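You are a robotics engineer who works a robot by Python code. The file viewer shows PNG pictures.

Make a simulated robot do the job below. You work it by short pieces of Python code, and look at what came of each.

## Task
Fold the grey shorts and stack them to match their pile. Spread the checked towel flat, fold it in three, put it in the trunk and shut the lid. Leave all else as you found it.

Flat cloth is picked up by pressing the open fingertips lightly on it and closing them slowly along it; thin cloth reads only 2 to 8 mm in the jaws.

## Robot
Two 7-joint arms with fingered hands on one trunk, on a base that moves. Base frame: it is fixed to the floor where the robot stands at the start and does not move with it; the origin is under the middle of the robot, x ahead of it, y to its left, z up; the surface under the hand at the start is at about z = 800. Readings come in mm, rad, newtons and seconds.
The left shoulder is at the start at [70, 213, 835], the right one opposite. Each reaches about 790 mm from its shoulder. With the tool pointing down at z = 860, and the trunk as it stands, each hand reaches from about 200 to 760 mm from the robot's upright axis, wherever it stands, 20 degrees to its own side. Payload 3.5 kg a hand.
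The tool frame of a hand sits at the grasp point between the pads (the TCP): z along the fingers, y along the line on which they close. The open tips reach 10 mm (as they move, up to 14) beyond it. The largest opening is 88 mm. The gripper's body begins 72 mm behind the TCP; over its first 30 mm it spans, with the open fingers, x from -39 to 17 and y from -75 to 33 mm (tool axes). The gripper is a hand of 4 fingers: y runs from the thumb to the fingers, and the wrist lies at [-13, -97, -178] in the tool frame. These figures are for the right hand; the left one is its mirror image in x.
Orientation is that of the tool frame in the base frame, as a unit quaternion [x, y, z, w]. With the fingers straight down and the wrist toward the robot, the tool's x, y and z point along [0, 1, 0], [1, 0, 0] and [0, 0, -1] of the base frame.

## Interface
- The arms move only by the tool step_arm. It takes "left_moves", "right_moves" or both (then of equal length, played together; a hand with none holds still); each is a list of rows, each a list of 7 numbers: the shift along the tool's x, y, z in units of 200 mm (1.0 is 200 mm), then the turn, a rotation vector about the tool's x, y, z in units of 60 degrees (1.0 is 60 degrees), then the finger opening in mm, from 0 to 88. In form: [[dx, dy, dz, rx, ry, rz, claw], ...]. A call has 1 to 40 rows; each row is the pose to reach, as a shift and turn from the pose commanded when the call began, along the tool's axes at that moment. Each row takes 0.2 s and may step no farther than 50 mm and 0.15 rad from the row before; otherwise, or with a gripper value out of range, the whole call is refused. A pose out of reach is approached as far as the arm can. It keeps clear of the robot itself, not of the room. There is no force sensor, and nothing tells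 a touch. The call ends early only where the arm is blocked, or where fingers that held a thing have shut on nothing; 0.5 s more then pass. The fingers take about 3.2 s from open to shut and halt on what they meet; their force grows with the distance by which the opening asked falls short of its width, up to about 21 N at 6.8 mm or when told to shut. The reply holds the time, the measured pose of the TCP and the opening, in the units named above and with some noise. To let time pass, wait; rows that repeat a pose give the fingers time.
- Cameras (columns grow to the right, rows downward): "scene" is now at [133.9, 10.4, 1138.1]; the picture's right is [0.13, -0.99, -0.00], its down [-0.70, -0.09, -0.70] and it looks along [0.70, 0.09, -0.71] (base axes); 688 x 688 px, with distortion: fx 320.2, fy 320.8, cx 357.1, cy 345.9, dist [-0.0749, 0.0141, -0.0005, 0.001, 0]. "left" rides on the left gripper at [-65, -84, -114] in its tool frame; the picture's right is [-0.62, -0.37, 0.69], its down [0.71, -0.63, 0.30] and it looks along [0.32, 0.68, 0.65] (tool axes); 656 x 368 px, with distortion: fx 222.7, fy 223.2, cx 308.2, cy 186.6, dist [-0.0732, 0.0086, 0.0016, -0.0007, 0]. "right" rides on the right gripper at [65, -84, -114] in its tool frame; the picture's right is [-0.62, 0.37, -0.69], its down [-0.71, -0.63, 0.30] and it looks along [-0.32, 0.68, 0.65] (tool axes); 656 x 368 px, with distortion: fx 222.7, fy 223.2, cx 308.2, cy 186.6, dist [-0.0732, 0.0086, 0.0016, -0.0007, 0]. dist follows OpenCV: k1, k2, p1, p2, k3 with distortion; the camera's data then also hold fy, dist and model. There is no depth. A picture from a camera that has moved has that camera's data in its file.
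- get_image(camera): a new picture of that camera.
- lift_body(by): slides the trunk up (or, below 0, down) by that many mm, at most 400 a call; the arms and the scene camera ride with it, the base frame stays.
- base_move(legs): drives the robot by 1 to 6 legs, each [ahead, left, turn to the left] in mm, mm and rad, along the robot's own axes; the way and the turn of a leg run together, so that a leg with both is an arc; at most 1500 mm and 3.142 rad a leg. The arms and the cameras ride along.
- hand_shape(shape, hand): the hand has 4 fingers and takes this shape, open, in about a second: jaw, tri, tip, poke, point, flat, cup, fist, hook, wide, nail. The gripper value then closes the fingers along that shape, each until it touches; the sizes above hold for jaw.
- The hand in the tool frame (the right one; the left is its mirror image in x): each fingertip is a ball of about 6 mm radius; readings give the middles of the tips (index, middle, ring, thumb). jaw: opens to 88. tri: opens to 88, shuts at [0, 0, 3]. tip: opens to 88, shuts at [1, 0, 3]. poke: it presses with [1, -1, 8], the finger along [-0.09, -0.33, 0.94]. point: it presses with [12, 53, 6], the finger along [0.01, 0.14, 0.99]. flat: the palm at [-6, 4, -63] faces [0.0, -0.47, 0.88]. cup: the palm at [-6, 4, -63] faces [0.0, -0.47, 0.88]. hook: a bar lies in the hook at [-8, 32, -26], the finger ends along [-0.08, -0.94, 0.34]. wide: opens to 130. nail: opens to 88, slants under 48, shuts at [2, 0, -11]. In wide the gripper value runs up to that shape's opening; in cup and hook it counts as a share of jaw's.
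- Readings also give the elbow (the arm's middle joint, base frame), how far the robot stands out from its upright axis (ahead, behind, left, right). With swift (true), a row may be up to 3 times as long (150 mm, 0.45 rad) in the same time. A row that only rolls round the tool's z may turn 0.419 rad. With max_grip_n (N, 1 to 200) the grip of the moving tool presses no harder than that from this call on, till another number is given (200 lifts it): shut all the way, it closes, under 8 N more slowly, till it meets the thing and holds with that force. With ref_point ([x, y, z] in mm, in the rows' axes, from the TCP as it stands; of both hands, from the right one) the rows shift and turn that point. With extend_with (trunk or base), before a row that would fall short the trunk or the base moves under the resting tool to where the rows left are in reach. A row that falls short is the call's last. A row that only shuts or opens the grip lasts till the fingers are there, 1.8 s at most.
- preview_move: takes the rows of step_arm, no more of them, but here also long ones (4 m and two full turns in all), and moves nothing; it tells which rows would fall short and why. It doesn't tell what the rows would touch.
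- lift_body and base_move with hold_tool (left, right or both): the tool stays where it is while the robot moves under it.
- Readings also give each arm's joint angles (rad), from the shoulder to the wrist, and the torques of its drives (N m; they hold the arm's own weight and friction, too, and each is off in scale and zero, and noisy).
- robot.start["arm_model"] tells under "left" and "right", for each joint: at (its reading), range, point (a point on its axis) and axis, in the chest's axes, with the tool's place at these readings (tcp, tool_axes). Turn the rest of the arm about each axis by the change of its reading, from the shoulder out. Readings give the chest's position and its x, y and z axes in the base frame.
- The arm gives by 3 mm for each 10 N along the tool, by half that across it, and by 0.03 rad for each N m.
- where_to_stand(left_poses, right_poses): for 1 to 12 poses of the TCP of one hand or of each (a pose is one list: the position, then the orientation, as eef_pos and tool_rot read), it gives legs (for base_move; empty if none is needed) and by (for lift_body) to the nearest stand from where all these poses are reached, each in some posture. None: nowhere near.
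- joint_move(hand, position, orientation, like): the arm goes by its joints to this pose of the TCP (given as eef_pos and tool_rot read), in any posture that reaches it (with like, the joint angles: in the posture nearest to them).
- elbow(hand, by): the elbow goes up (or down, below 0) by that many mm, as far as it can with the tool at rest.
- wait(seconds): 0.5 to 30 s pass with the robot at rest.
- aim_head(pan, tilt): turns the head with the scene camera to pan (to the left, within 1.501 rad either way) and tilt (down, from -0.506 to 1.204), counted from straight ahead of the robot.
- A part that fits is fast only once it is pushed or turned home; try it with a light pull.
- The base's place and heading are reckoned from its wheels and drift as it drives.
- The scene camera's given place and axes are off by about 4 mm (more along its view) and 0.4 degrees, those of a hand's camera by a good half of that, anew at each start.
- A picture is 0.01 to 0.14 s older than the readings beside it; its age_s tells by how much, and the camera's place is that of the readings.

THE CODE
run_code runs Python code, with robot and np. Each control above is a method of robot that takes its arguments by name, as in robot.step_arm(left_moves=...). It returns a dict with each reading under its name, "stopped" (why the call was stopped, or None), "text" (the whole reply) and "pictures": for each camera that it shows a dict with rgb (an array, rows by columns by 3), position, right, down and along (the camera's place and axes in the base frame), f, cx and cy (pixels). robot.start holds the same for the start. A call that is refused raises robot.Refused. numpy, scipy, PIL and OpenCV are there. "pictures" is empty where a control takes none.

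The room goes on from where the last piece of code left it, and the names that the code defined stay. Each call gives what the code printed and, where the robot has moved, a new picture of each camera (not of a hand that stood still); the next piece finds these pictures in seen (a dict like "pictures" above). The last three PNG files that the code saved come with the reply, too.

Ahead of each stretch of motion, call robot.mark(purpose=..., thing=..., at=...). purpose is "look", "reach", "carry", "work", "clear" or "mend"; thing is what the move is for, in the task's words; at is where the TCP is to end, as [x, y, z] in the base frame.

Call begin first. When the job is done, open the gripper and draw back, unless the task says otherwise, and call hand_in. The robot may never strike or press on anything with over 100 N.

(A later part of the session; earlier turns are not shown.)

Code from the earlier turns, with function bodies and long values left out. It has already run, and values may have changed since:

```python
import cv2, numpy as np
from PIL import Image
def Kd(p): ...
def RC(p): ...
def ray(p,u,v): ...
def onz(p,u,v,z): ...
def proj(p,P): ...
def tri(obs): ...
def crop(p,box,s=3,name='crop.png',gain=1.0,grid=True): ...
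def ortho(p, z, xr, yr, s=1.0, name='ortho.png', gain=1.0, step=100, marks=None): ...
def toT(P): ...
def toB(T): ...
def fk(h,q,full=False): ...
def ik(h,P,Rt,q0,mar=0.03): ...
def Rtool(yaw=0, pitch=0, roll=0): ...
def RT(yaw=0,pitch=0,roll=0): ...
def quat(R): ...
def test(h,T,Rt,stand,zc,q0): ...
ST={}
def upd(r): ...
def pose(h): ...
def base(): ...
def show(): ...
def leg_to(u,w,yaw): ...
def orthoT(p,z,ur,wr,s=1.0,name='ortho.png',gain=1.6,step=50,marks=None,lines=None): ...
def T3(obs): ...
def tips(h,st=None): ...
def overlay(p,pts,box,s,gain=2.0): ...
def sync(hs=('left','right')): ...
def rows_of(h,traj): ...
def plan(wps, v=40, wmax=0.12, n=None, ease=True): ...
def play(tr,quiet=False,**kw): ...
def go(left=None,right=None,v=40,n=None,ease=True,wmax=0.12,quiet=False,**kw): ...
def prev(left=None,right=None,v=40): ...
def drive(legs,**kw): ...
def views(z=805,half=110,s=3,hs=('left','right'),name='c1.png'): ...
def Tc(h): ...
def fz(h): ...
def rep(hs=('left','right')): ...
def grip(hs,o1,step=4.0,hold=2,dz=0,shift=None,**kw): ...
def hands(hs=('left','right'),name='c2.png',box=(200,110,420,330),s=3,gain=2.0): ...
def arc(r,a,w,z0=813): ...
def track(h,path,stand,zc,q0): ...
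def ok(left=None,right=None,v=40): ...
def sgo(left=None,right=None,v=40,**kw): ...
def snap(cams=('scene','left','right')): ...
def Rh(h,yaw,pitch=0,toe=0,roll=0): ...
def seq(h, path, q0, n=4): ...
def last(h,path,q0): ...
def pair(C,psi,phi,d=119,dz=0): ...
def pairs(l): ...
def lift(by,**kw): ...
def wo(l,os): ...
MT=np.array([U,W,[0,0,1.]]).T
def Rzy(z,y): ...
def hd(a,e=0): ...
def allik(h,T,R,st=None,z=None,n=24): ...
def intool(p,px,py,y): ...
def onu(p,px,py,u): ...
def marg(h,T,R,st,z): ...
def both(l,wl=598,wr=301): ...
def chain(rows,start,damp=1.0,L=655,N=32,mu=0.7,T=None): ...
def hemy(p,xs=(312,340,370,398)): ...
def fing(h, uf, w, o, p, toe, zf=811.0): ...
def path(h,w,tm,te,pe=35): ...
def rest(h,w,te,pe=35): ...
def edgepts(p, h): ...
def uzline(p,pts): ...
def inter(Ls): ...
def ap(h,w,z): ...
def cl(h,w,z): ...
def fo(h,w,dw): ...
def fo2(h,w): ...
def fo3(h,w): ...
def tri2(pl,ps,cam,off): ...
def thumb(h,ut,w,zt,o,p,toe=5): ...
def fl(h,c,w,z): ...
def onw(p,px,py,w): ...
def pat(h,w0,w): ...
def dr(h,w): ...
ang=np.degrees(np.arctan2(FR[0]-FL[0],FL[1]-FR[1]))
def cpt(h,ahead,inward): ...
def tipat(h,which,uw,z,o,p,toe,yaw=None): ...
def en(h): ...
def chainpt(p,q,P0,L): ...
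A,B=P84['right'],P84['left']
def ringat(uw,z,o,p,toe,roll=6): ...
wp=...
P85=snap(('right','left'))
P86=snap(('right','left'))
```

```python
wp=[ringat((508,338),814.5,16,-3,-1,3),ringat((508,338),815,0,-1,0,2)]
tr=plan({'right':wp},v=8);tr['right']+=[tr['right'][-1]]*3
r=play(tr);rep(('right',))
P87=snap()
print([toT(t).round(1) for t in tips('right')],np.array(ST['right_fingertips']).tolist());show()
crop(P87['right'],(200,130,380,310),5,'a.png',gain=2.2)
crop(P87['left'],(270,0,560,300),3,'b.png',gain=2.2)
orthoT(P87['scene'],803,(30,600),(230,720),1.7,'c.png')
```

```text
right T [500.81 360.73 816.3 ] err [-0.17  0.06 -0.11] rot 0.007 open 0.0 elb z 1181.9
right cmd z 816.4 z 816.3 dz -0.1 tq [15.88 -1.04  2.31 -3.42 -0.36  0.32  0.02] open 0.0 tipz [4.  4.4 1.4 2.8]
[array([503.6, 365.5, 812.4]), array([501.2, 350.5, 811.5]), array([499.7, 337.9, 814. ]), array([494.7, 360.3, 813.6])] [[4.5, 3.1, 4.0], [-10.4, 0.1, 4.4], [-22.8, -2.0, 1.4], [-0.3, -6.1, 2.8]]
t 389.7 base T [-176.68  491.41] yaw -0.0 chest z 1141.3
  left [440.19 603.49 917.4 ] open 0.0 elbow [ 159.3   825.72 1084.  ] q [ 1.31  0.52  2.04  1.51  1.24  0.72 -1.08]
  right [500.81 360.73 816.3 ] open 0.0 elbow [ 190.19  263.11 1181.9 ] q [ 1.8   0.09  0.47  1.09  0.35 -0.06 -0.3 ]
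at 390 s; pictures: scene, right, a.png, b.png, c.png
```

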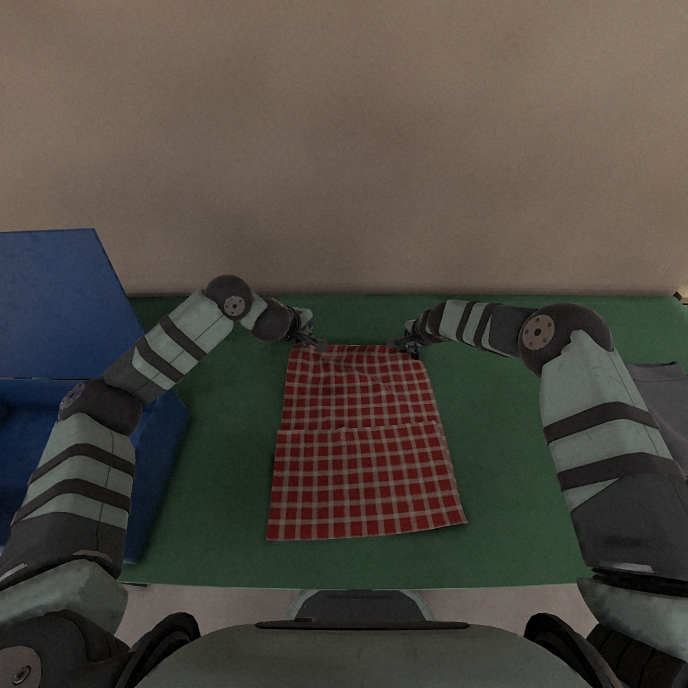

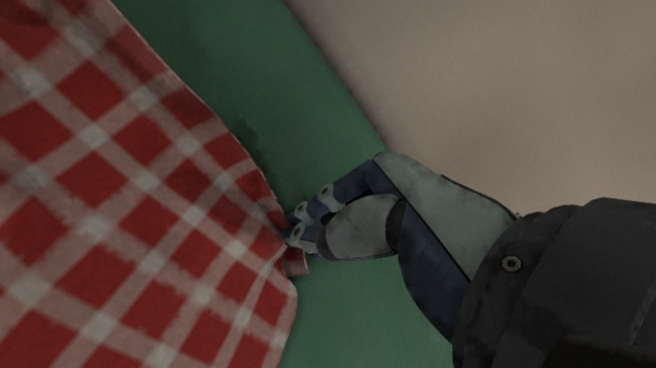

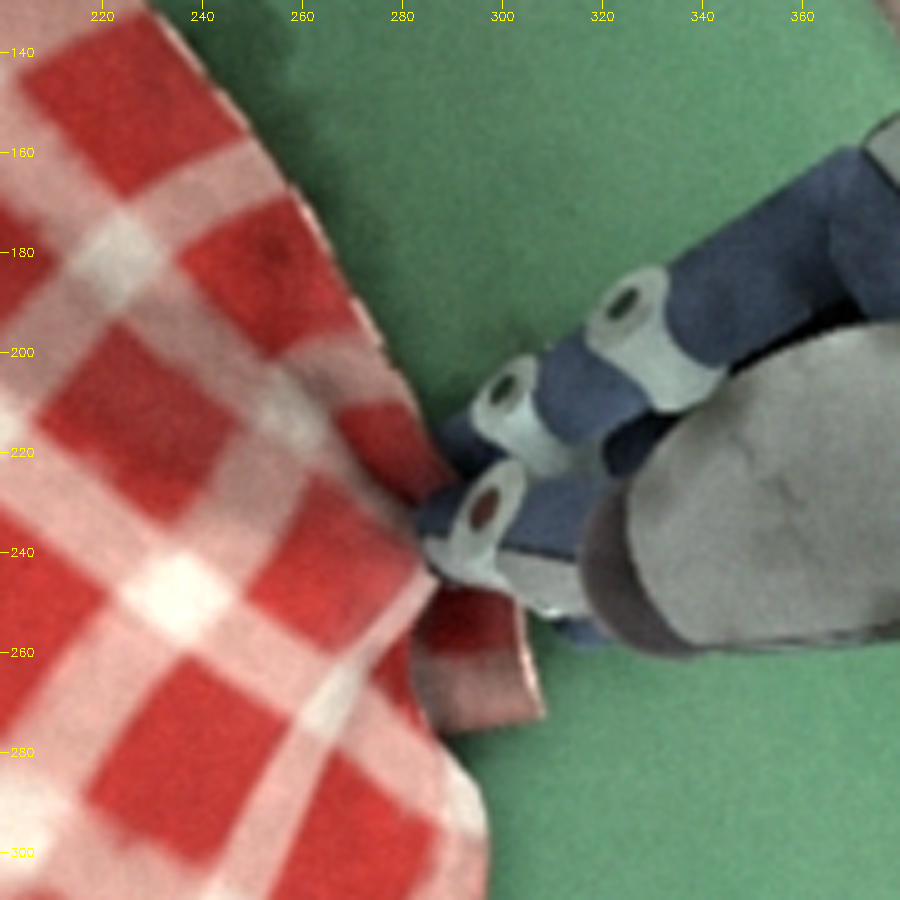

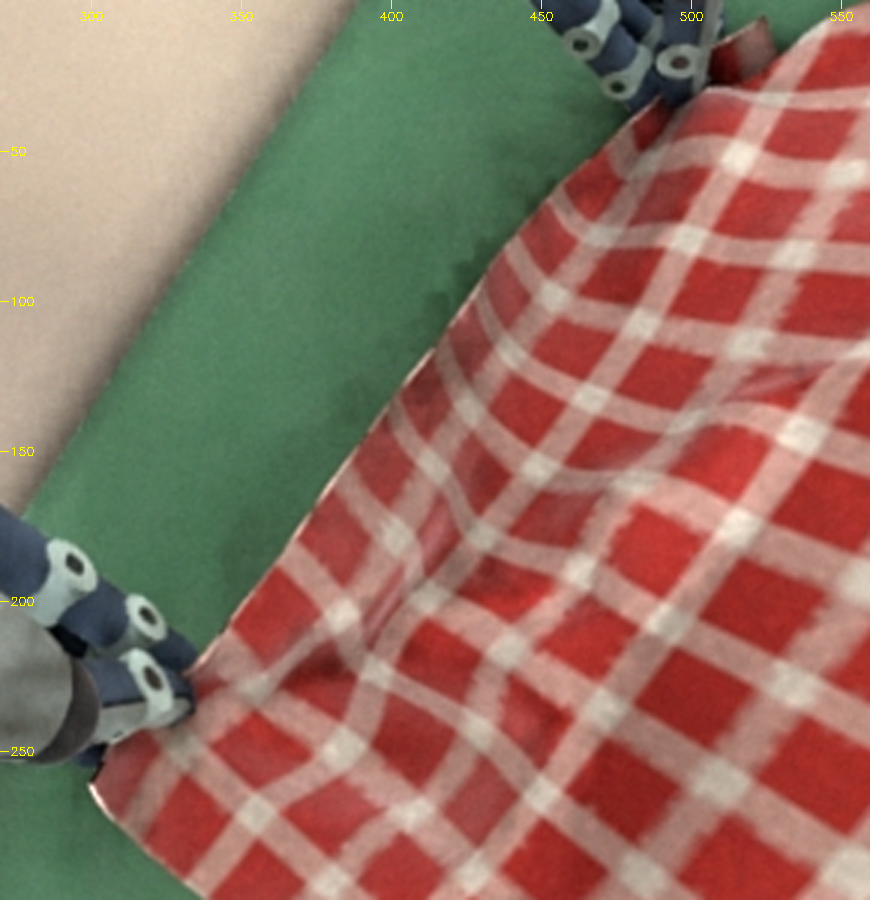

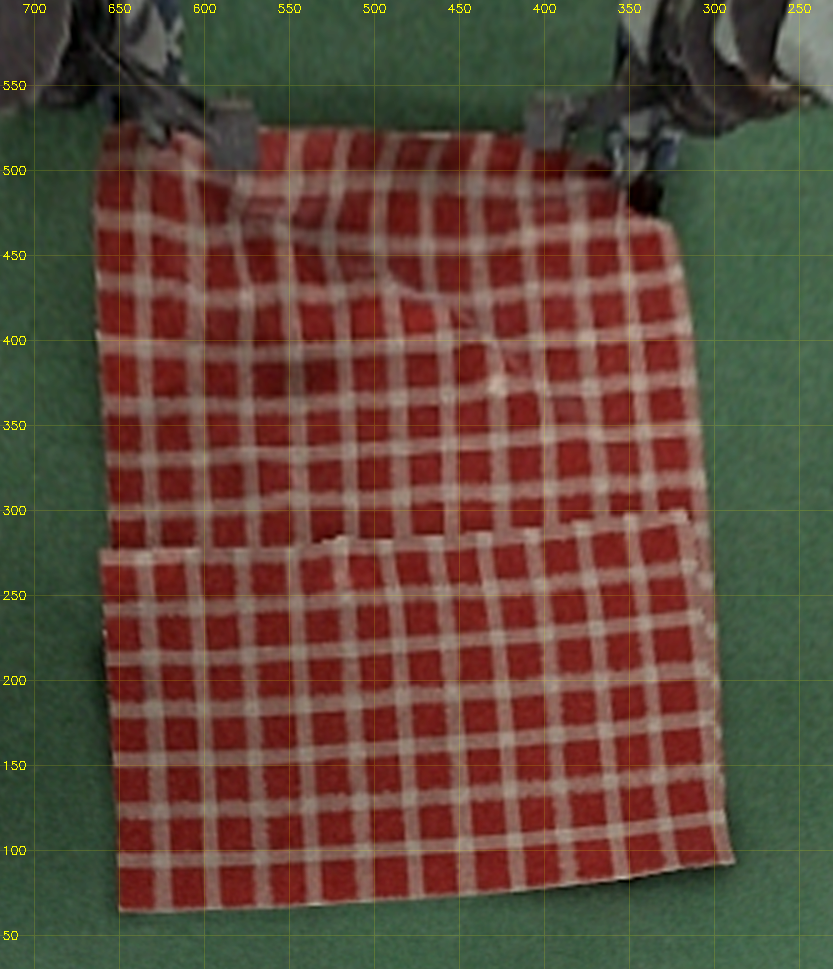

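```python
robot.mark(purpose='work',thing='checked towel',at=toB([102,336,832]).tolist())
sgo(left=[([432,622,925],Rh('left',ang,7,12),0),([400,627,948],Rh('left',ang,12,14),0)],right=[([462,354,885],Rh('right',ang,5,12),0),([413,347,948],Rh('right',ang,12,20),0)],v=18)
P88=snap(('scene',));show()
drive([leg_to(-352,484,0)])
P89=snap()
crop(P88['scene'],(250,300,480,550),3.5,'a.png',gain=1.9)
crop(P89['scene'],(250,300,480,500),3.5,'b.png',gain=1.9)
```

```text
left T [399.79 626.18 948.2 ] err [-0.21 -0.82  0.2 ] rot 0.006 open 0.0 elb z 1094.1
right T [412.64 347.24 948.4 ] err [-0.36  0.24  0.4 ] rot 0.003 open 0.0 elb z 1311.0
t 392.5 base T [-176.68  491.41] yaw 0.1 chest z 1139.7
  left [399.79 626.18 948.2 ] open 0.0 elbow [ 130.16  878.52 1094.1 ] q [ 1.32  0.73  2.02  1.87  1.24  0.72 -0.94]
  right [412.64 347.24 948.4 ] open 0.0 elbow [ 114.61  170.86 1311.  ] q [ 2.33  0.4   0.36  1.87  0.07  0.24 -0.64]
t 394.7 base T [-349.62  478.96] yaw -0.2 chest z 1140.0
  left [225.06 616.9  947.9 ] open 0.0 elbow [ -44.9   869.01 1094.  ] q [ 1.32  0.73  2.02  1.86  1.24  0.72 -0.94]
  right [237.39 337.65 947.7 ] open 0.0 elbow [ -60.31  162.37 1311.  ] q [ 2.33  0.4   0.36  1.87  0.07  0.24 -0.64]
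at 395 s; pictures: scene, right, left, a.png, b.png
```

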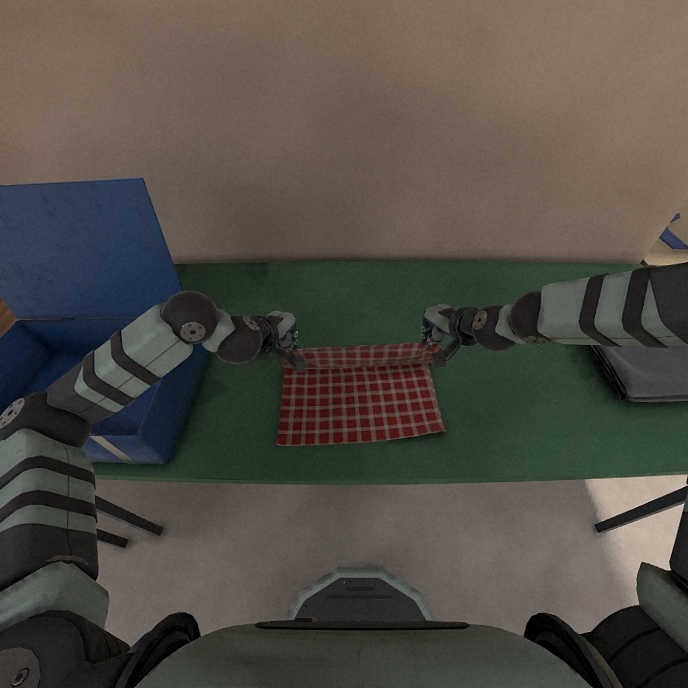

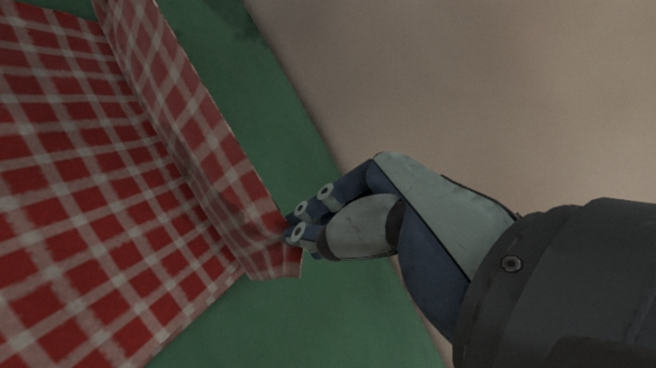

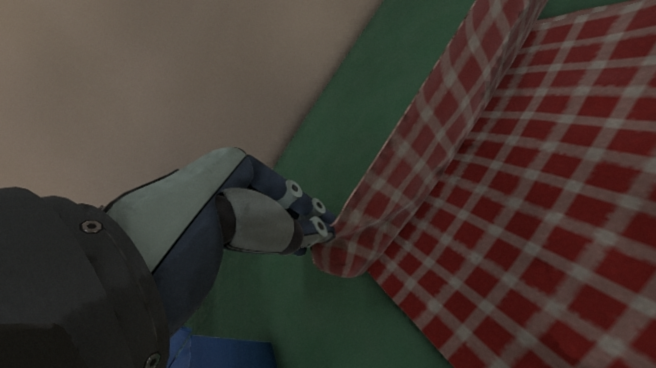

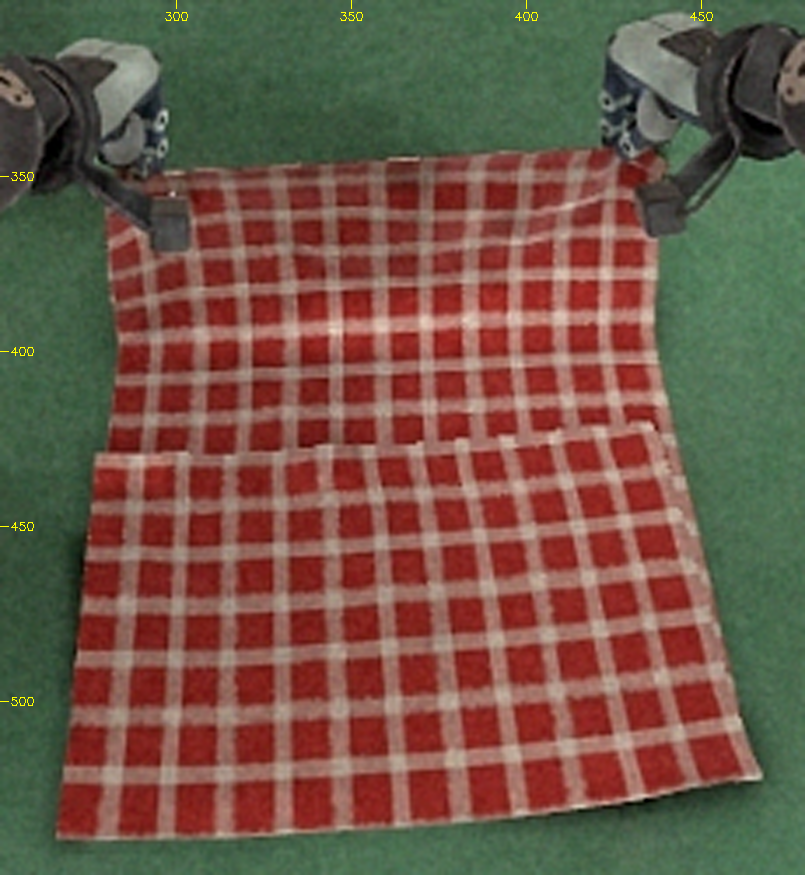

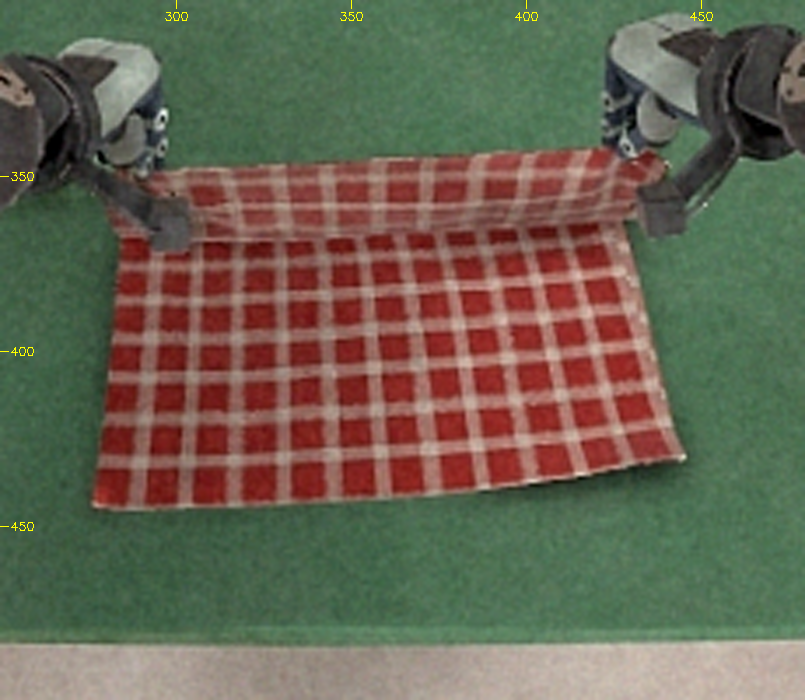

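```python
orthoT(P89['scene'],805,(0,320),(230,720),2,'b.png')
sgo(left=[([180,617,908],Rh('left',ang,22,14),0),([125,616,858],Rh('left',ang,28,14),0)],right=[([194,337,908],Rh('right',ang,22,18),0),([139,336,860],Rh('right',ang,28,16),0)],v=18)
P90=snap();show()
crop(P90['left'],(250,100,600,368),2.8,'a.png',gain=2.0);crop(P90['right'],(60,100,410,368),2.8,'b.png',gain=2.0)
orthoT(P90['scene'],805,(0,380),(230,720),2,'c.png')
```

```text
left T [124.54 615.96 857.7 ] err [-0.46 -0.04 -0.3 ] rot 0.005 open 0.0 elb z 1011.0
right T [138.65 336.01 860.  ] err [-0.35  0.01  0.  ] rot 0.006 open 0.0 elb z 1194.0
t 397.2 base T [-349.62  478.96] yaw -0.2 chest z 1139.8
  left [124.54 615.96 857.7 ] open 0.0 elbow [-144.52  923.43 1011.  ] q [ 0.81  0.99  1.57  2.29 -0.65  1.01 -2.29]
  right [138.65 336.01 860.  ] open 0.0 elbow [ -35.07  106.64 1194.  ] q [ 1.9   0.59  0.22  2.22 -0.86  0.93 -1.54]
at 397 s; pictures: scene, right, left, a.png, b.png, c.png
```

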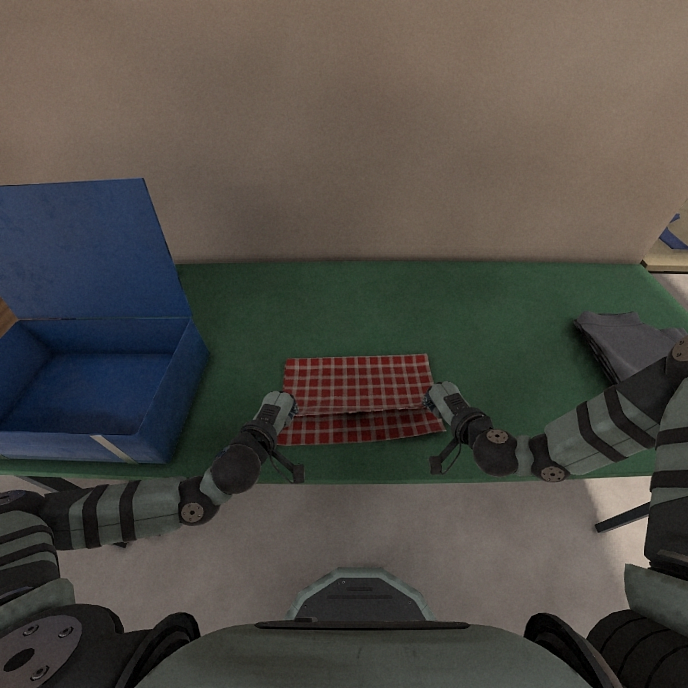

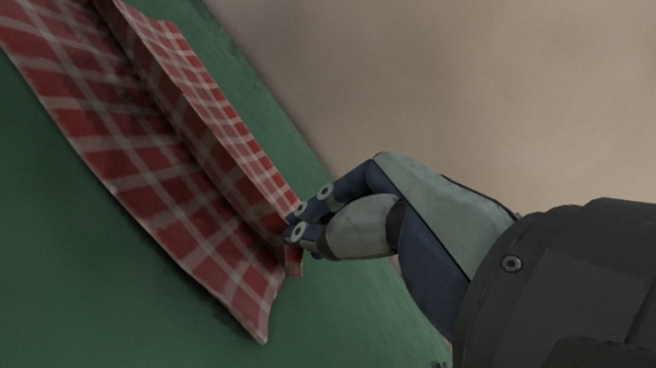

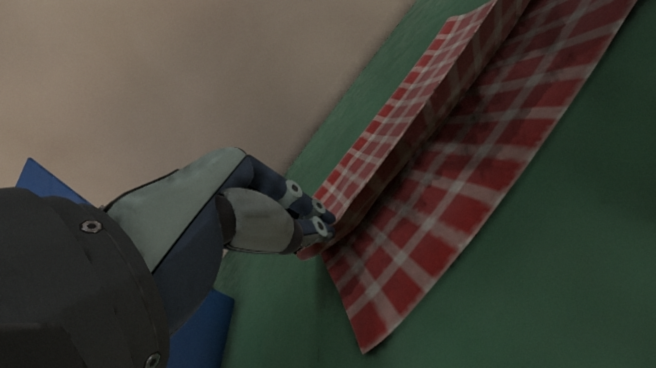

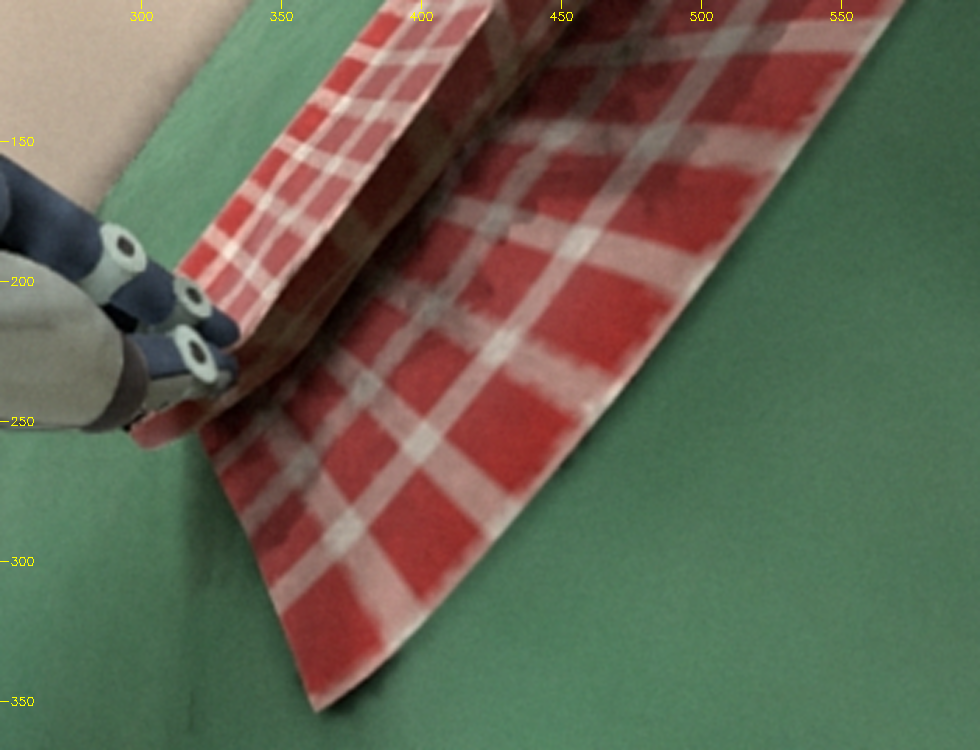

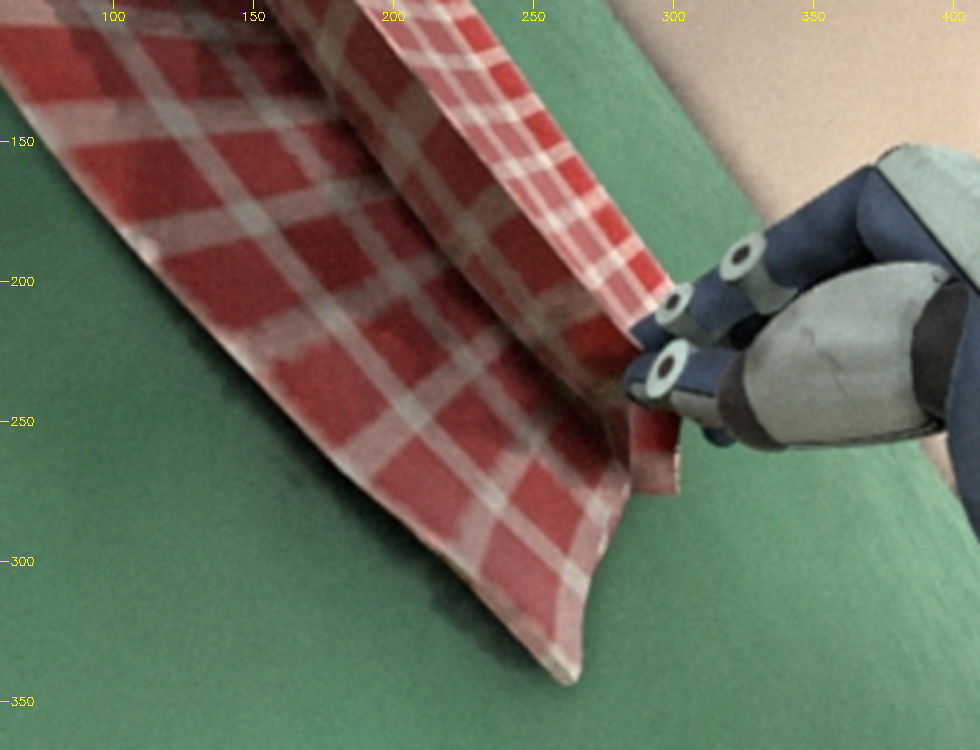

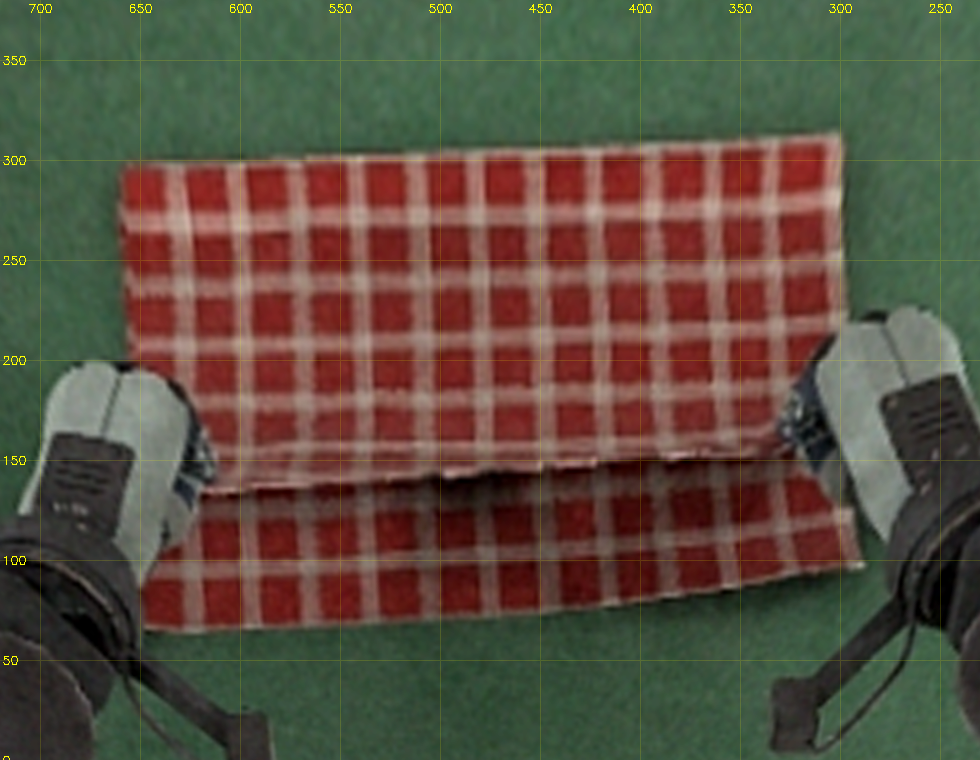

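```python
show()
```

```text
t 397.2 base T [-349.62  478.96] yaw -0.2 chest z 1139.8
  left [124.54 615.96 857.7 ] open 0.0 elbow [-144.52  923.43 1011.  ] q [ 0.81  0.99  1.57  2.29 -0.65  1.01 -2.29]
  right [138.65 336.01 860.  ] open 0.0 elbow [ -35.07  106.64 1194.  ] q [ 1.9   0.59  0.22  2.22 -0.86  0.93 -1.54]
at 397 s; pictures: none, as the robot has not moved
```

```python
P91=snap()
Image.fromarray(np.clip(P91['scene']['rgb']*1.3,0,255).astype(np.uint8)).resize((1032,1032),Image.BICUBIC).save('a.png')
Image.fromarray(np.vstack([P91['left']['rgb'],P91['right']['rgb']])).resize((984,1104),Image.BICUBIC).save('b.png')
orthoT(P91['scene'],805,(-20,450),(200,760),1.8,'c.png');
```

```text
at 397 s; pictures: a.png, b.png, c.png
```

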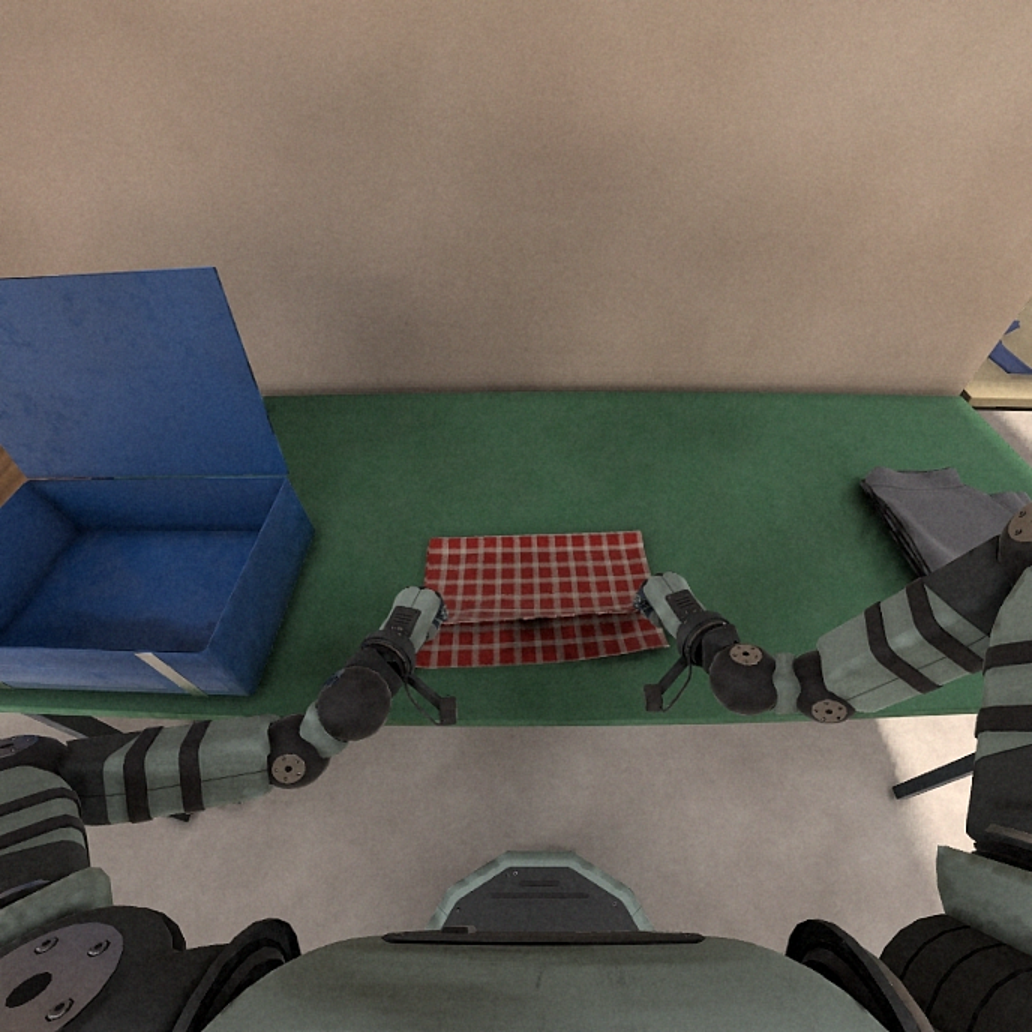

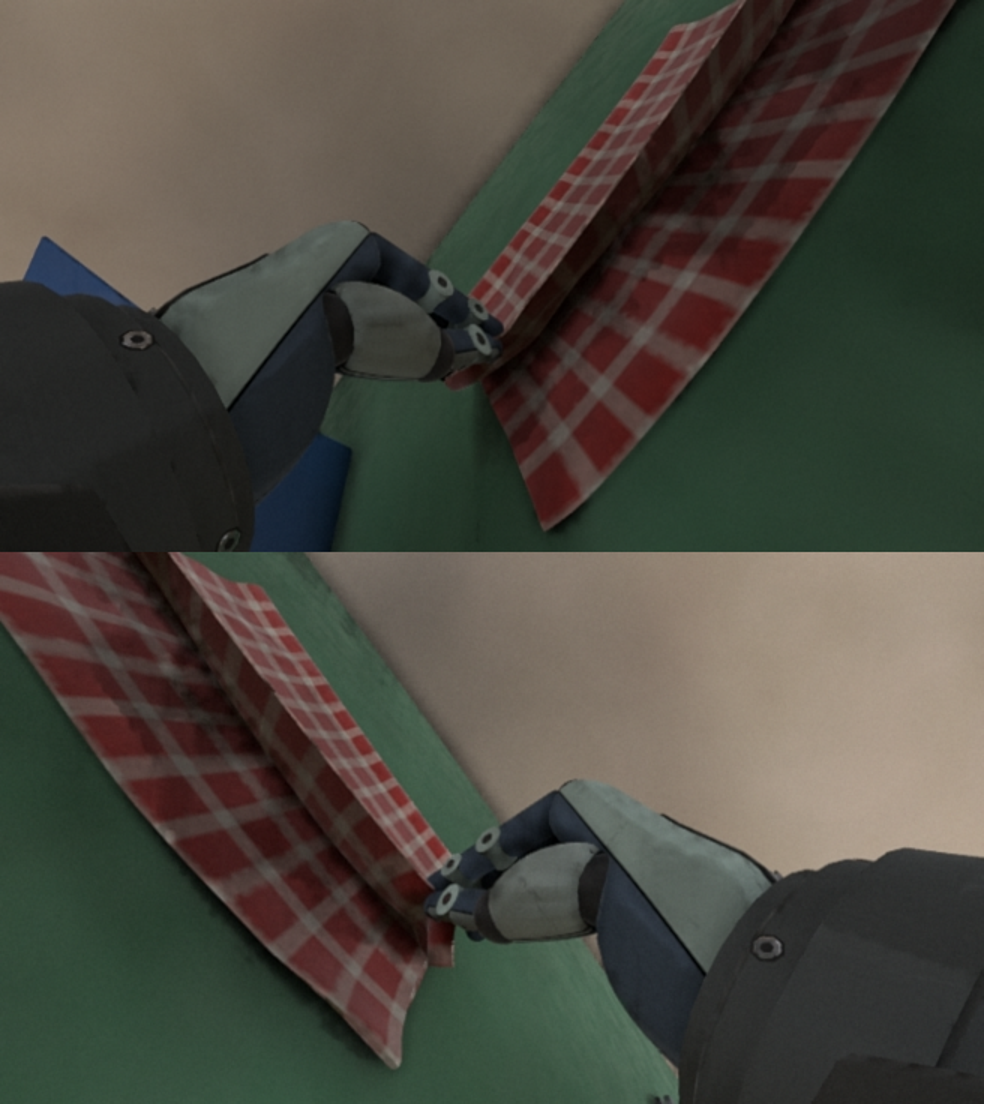

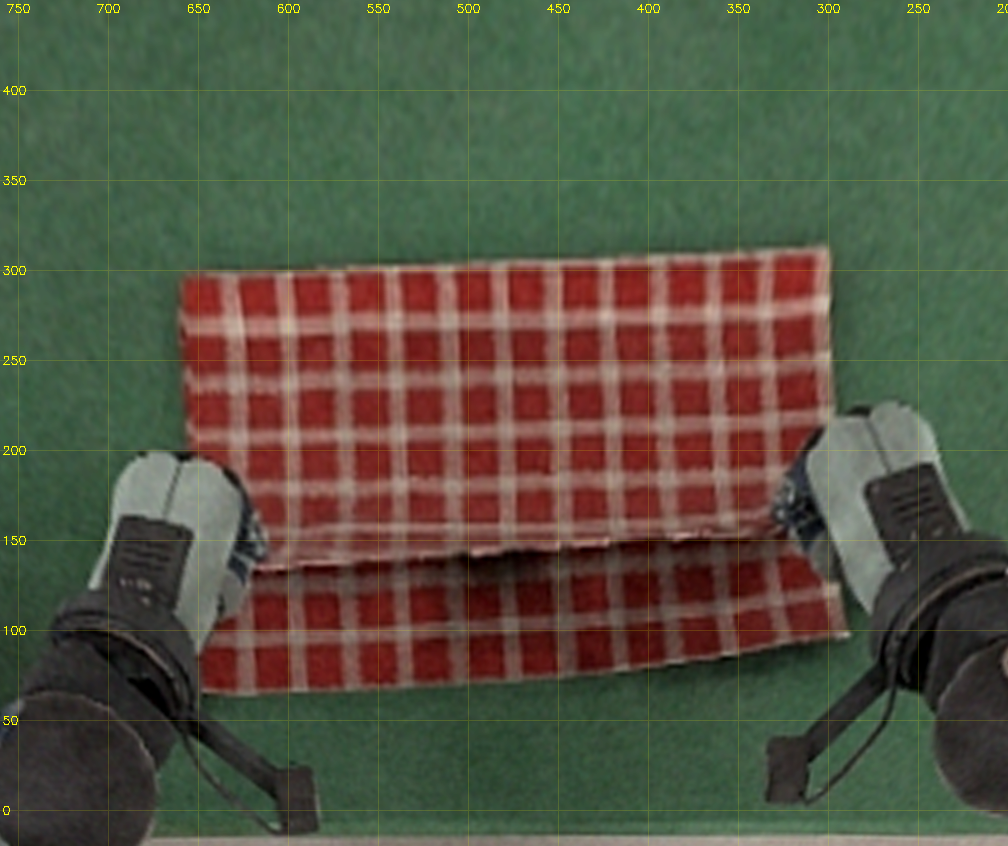

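```python
crop(P91['left'],(240,0,560,300),3.4,'a.png',2.4)
crop(P91['right'],(40,0,360,300),3.4,'b.png',2.4)
crop(P91['scene'],(250,330,470,460),5,'c.png',1.7)
for h in ['left','right']: print(h,[toT(t) for t in tips(h)], toT(P91[h]['position']))
```

```text
left [array([124.5 , 609.94, 855.27]), array([128.05, 624.21, 855.01]), array([128.45, 639.04, 857.13]), array([122.52, 616.47, 853.53])] [-12.85 577.31 919.4 ]
right [array([140.25, 342.01, 857.85]), array([142.71, 326.71, 856.08]), array([144.75, 314.01, 857.81]), array([135.35, 334.39, 854.9 ])] [ -1.19 356.89 920.9 ]
at 397 s; pictures: a.png, b.png, c.png
```

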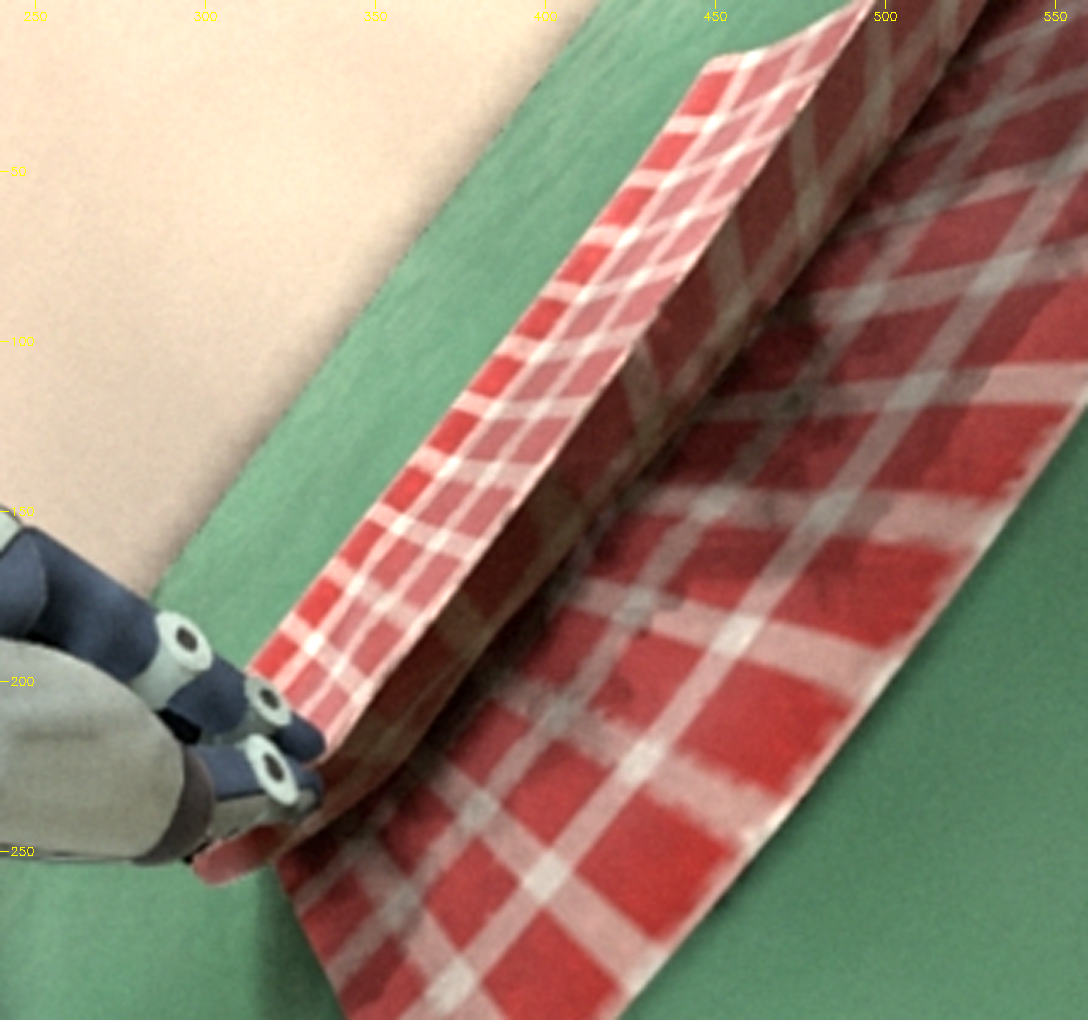

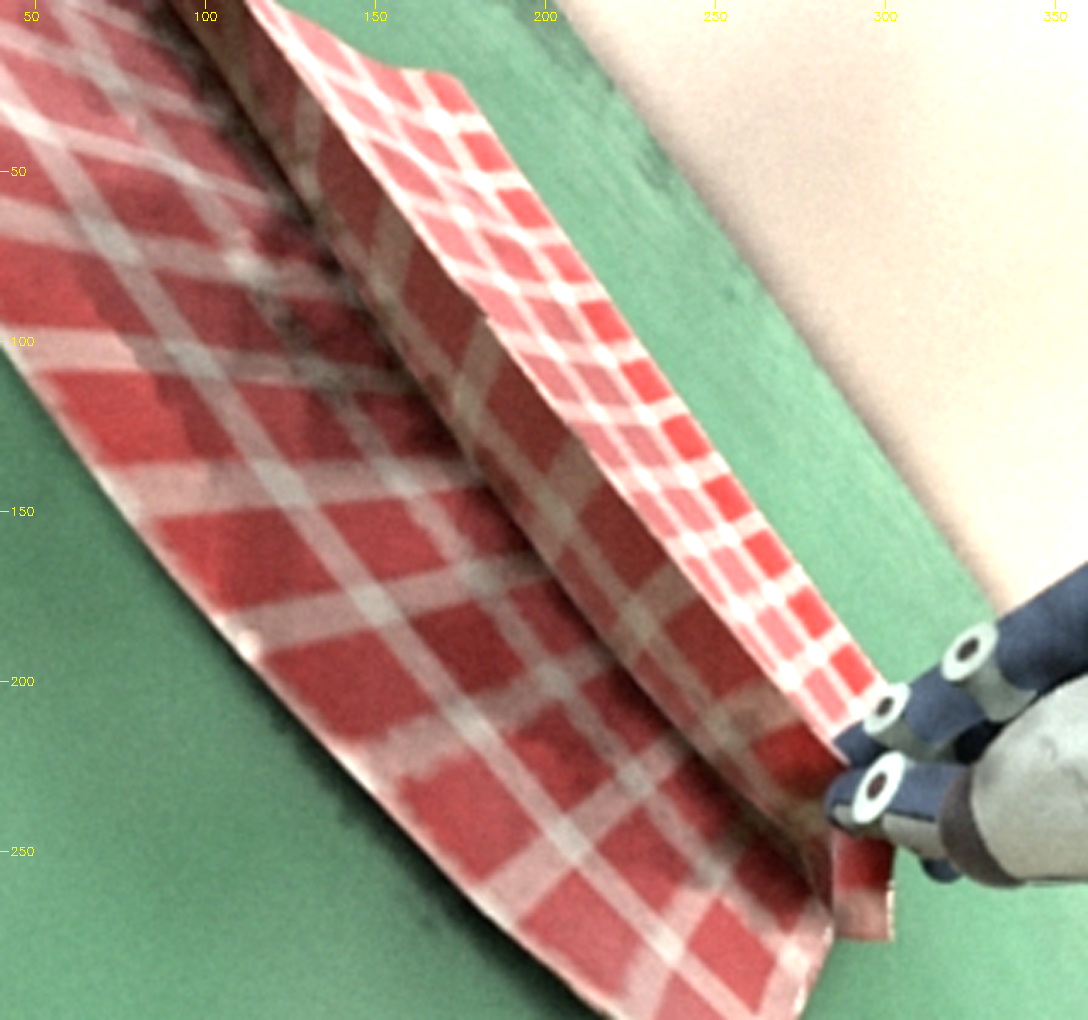

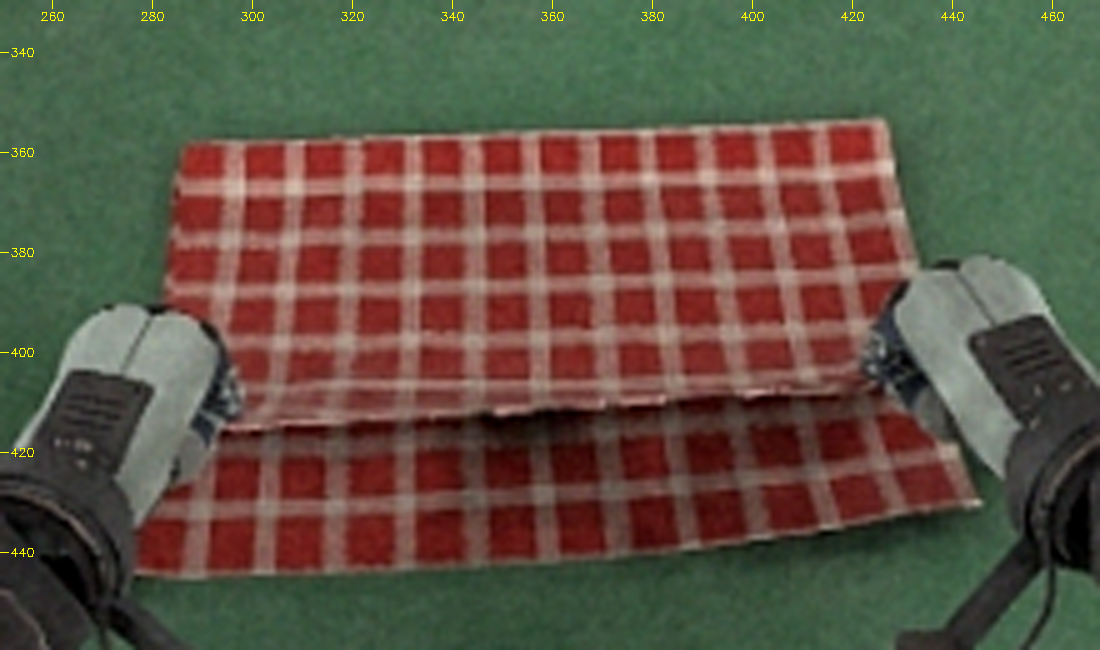

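```python
robot.mark(purpose='work',thing='checked towel',at=list(toB([92,617,826])))
L=[([106,616.5,842],Rh('left',ang,34,14),0),([92,617,826],Rh('left',ang,38,14),0)]
Rr=[([120,336,846],Rh('right',ang,34,16),0),([105,336,833],Rh('right',ang,38,16),0)]
sgo(left=L,right=Rr,v=10)
rep()
P92=snap()
Image.fromarray(np.clip(np.vstack([P92['left']['rgb'],P92['right']['rgb']])*2.0,0,255).astype(np.uint8)).resize((984,1104),Image.BICUBIC).save('b.png')
orthoT(P92['scene'],805,(-20,450),(200,760),1.8,'c.png');
```

```text
left T [ 91.38 617.21 826.  ] err [-0.62  0.21  0.  ] rot 0.004 open 0.0 elb z 962.0
right T [104.21 335.04 833.5 ] err [-0.79 -0.96  0.5 ] rot 0.005 open 0.0 elb z 1065.9
left cmd z 826.0 z 826.0 dz 0.0 tq [ 6.85  4.34  3.18  4.11 -0.58 -0.5   0.09] open 0.0 tipz [2.7 3.2 0.1 2.7]
right cmd z 833.0 z 833.5 dz 0.5 tq [ 8.33  0.28  2.95  3.37 -1.16 -0.29 -0.08] open 0.0 tipz [3.5 3.9 1.4 2.8]
at 399 s; pictures: scene, right, left, b.png, c.png
```

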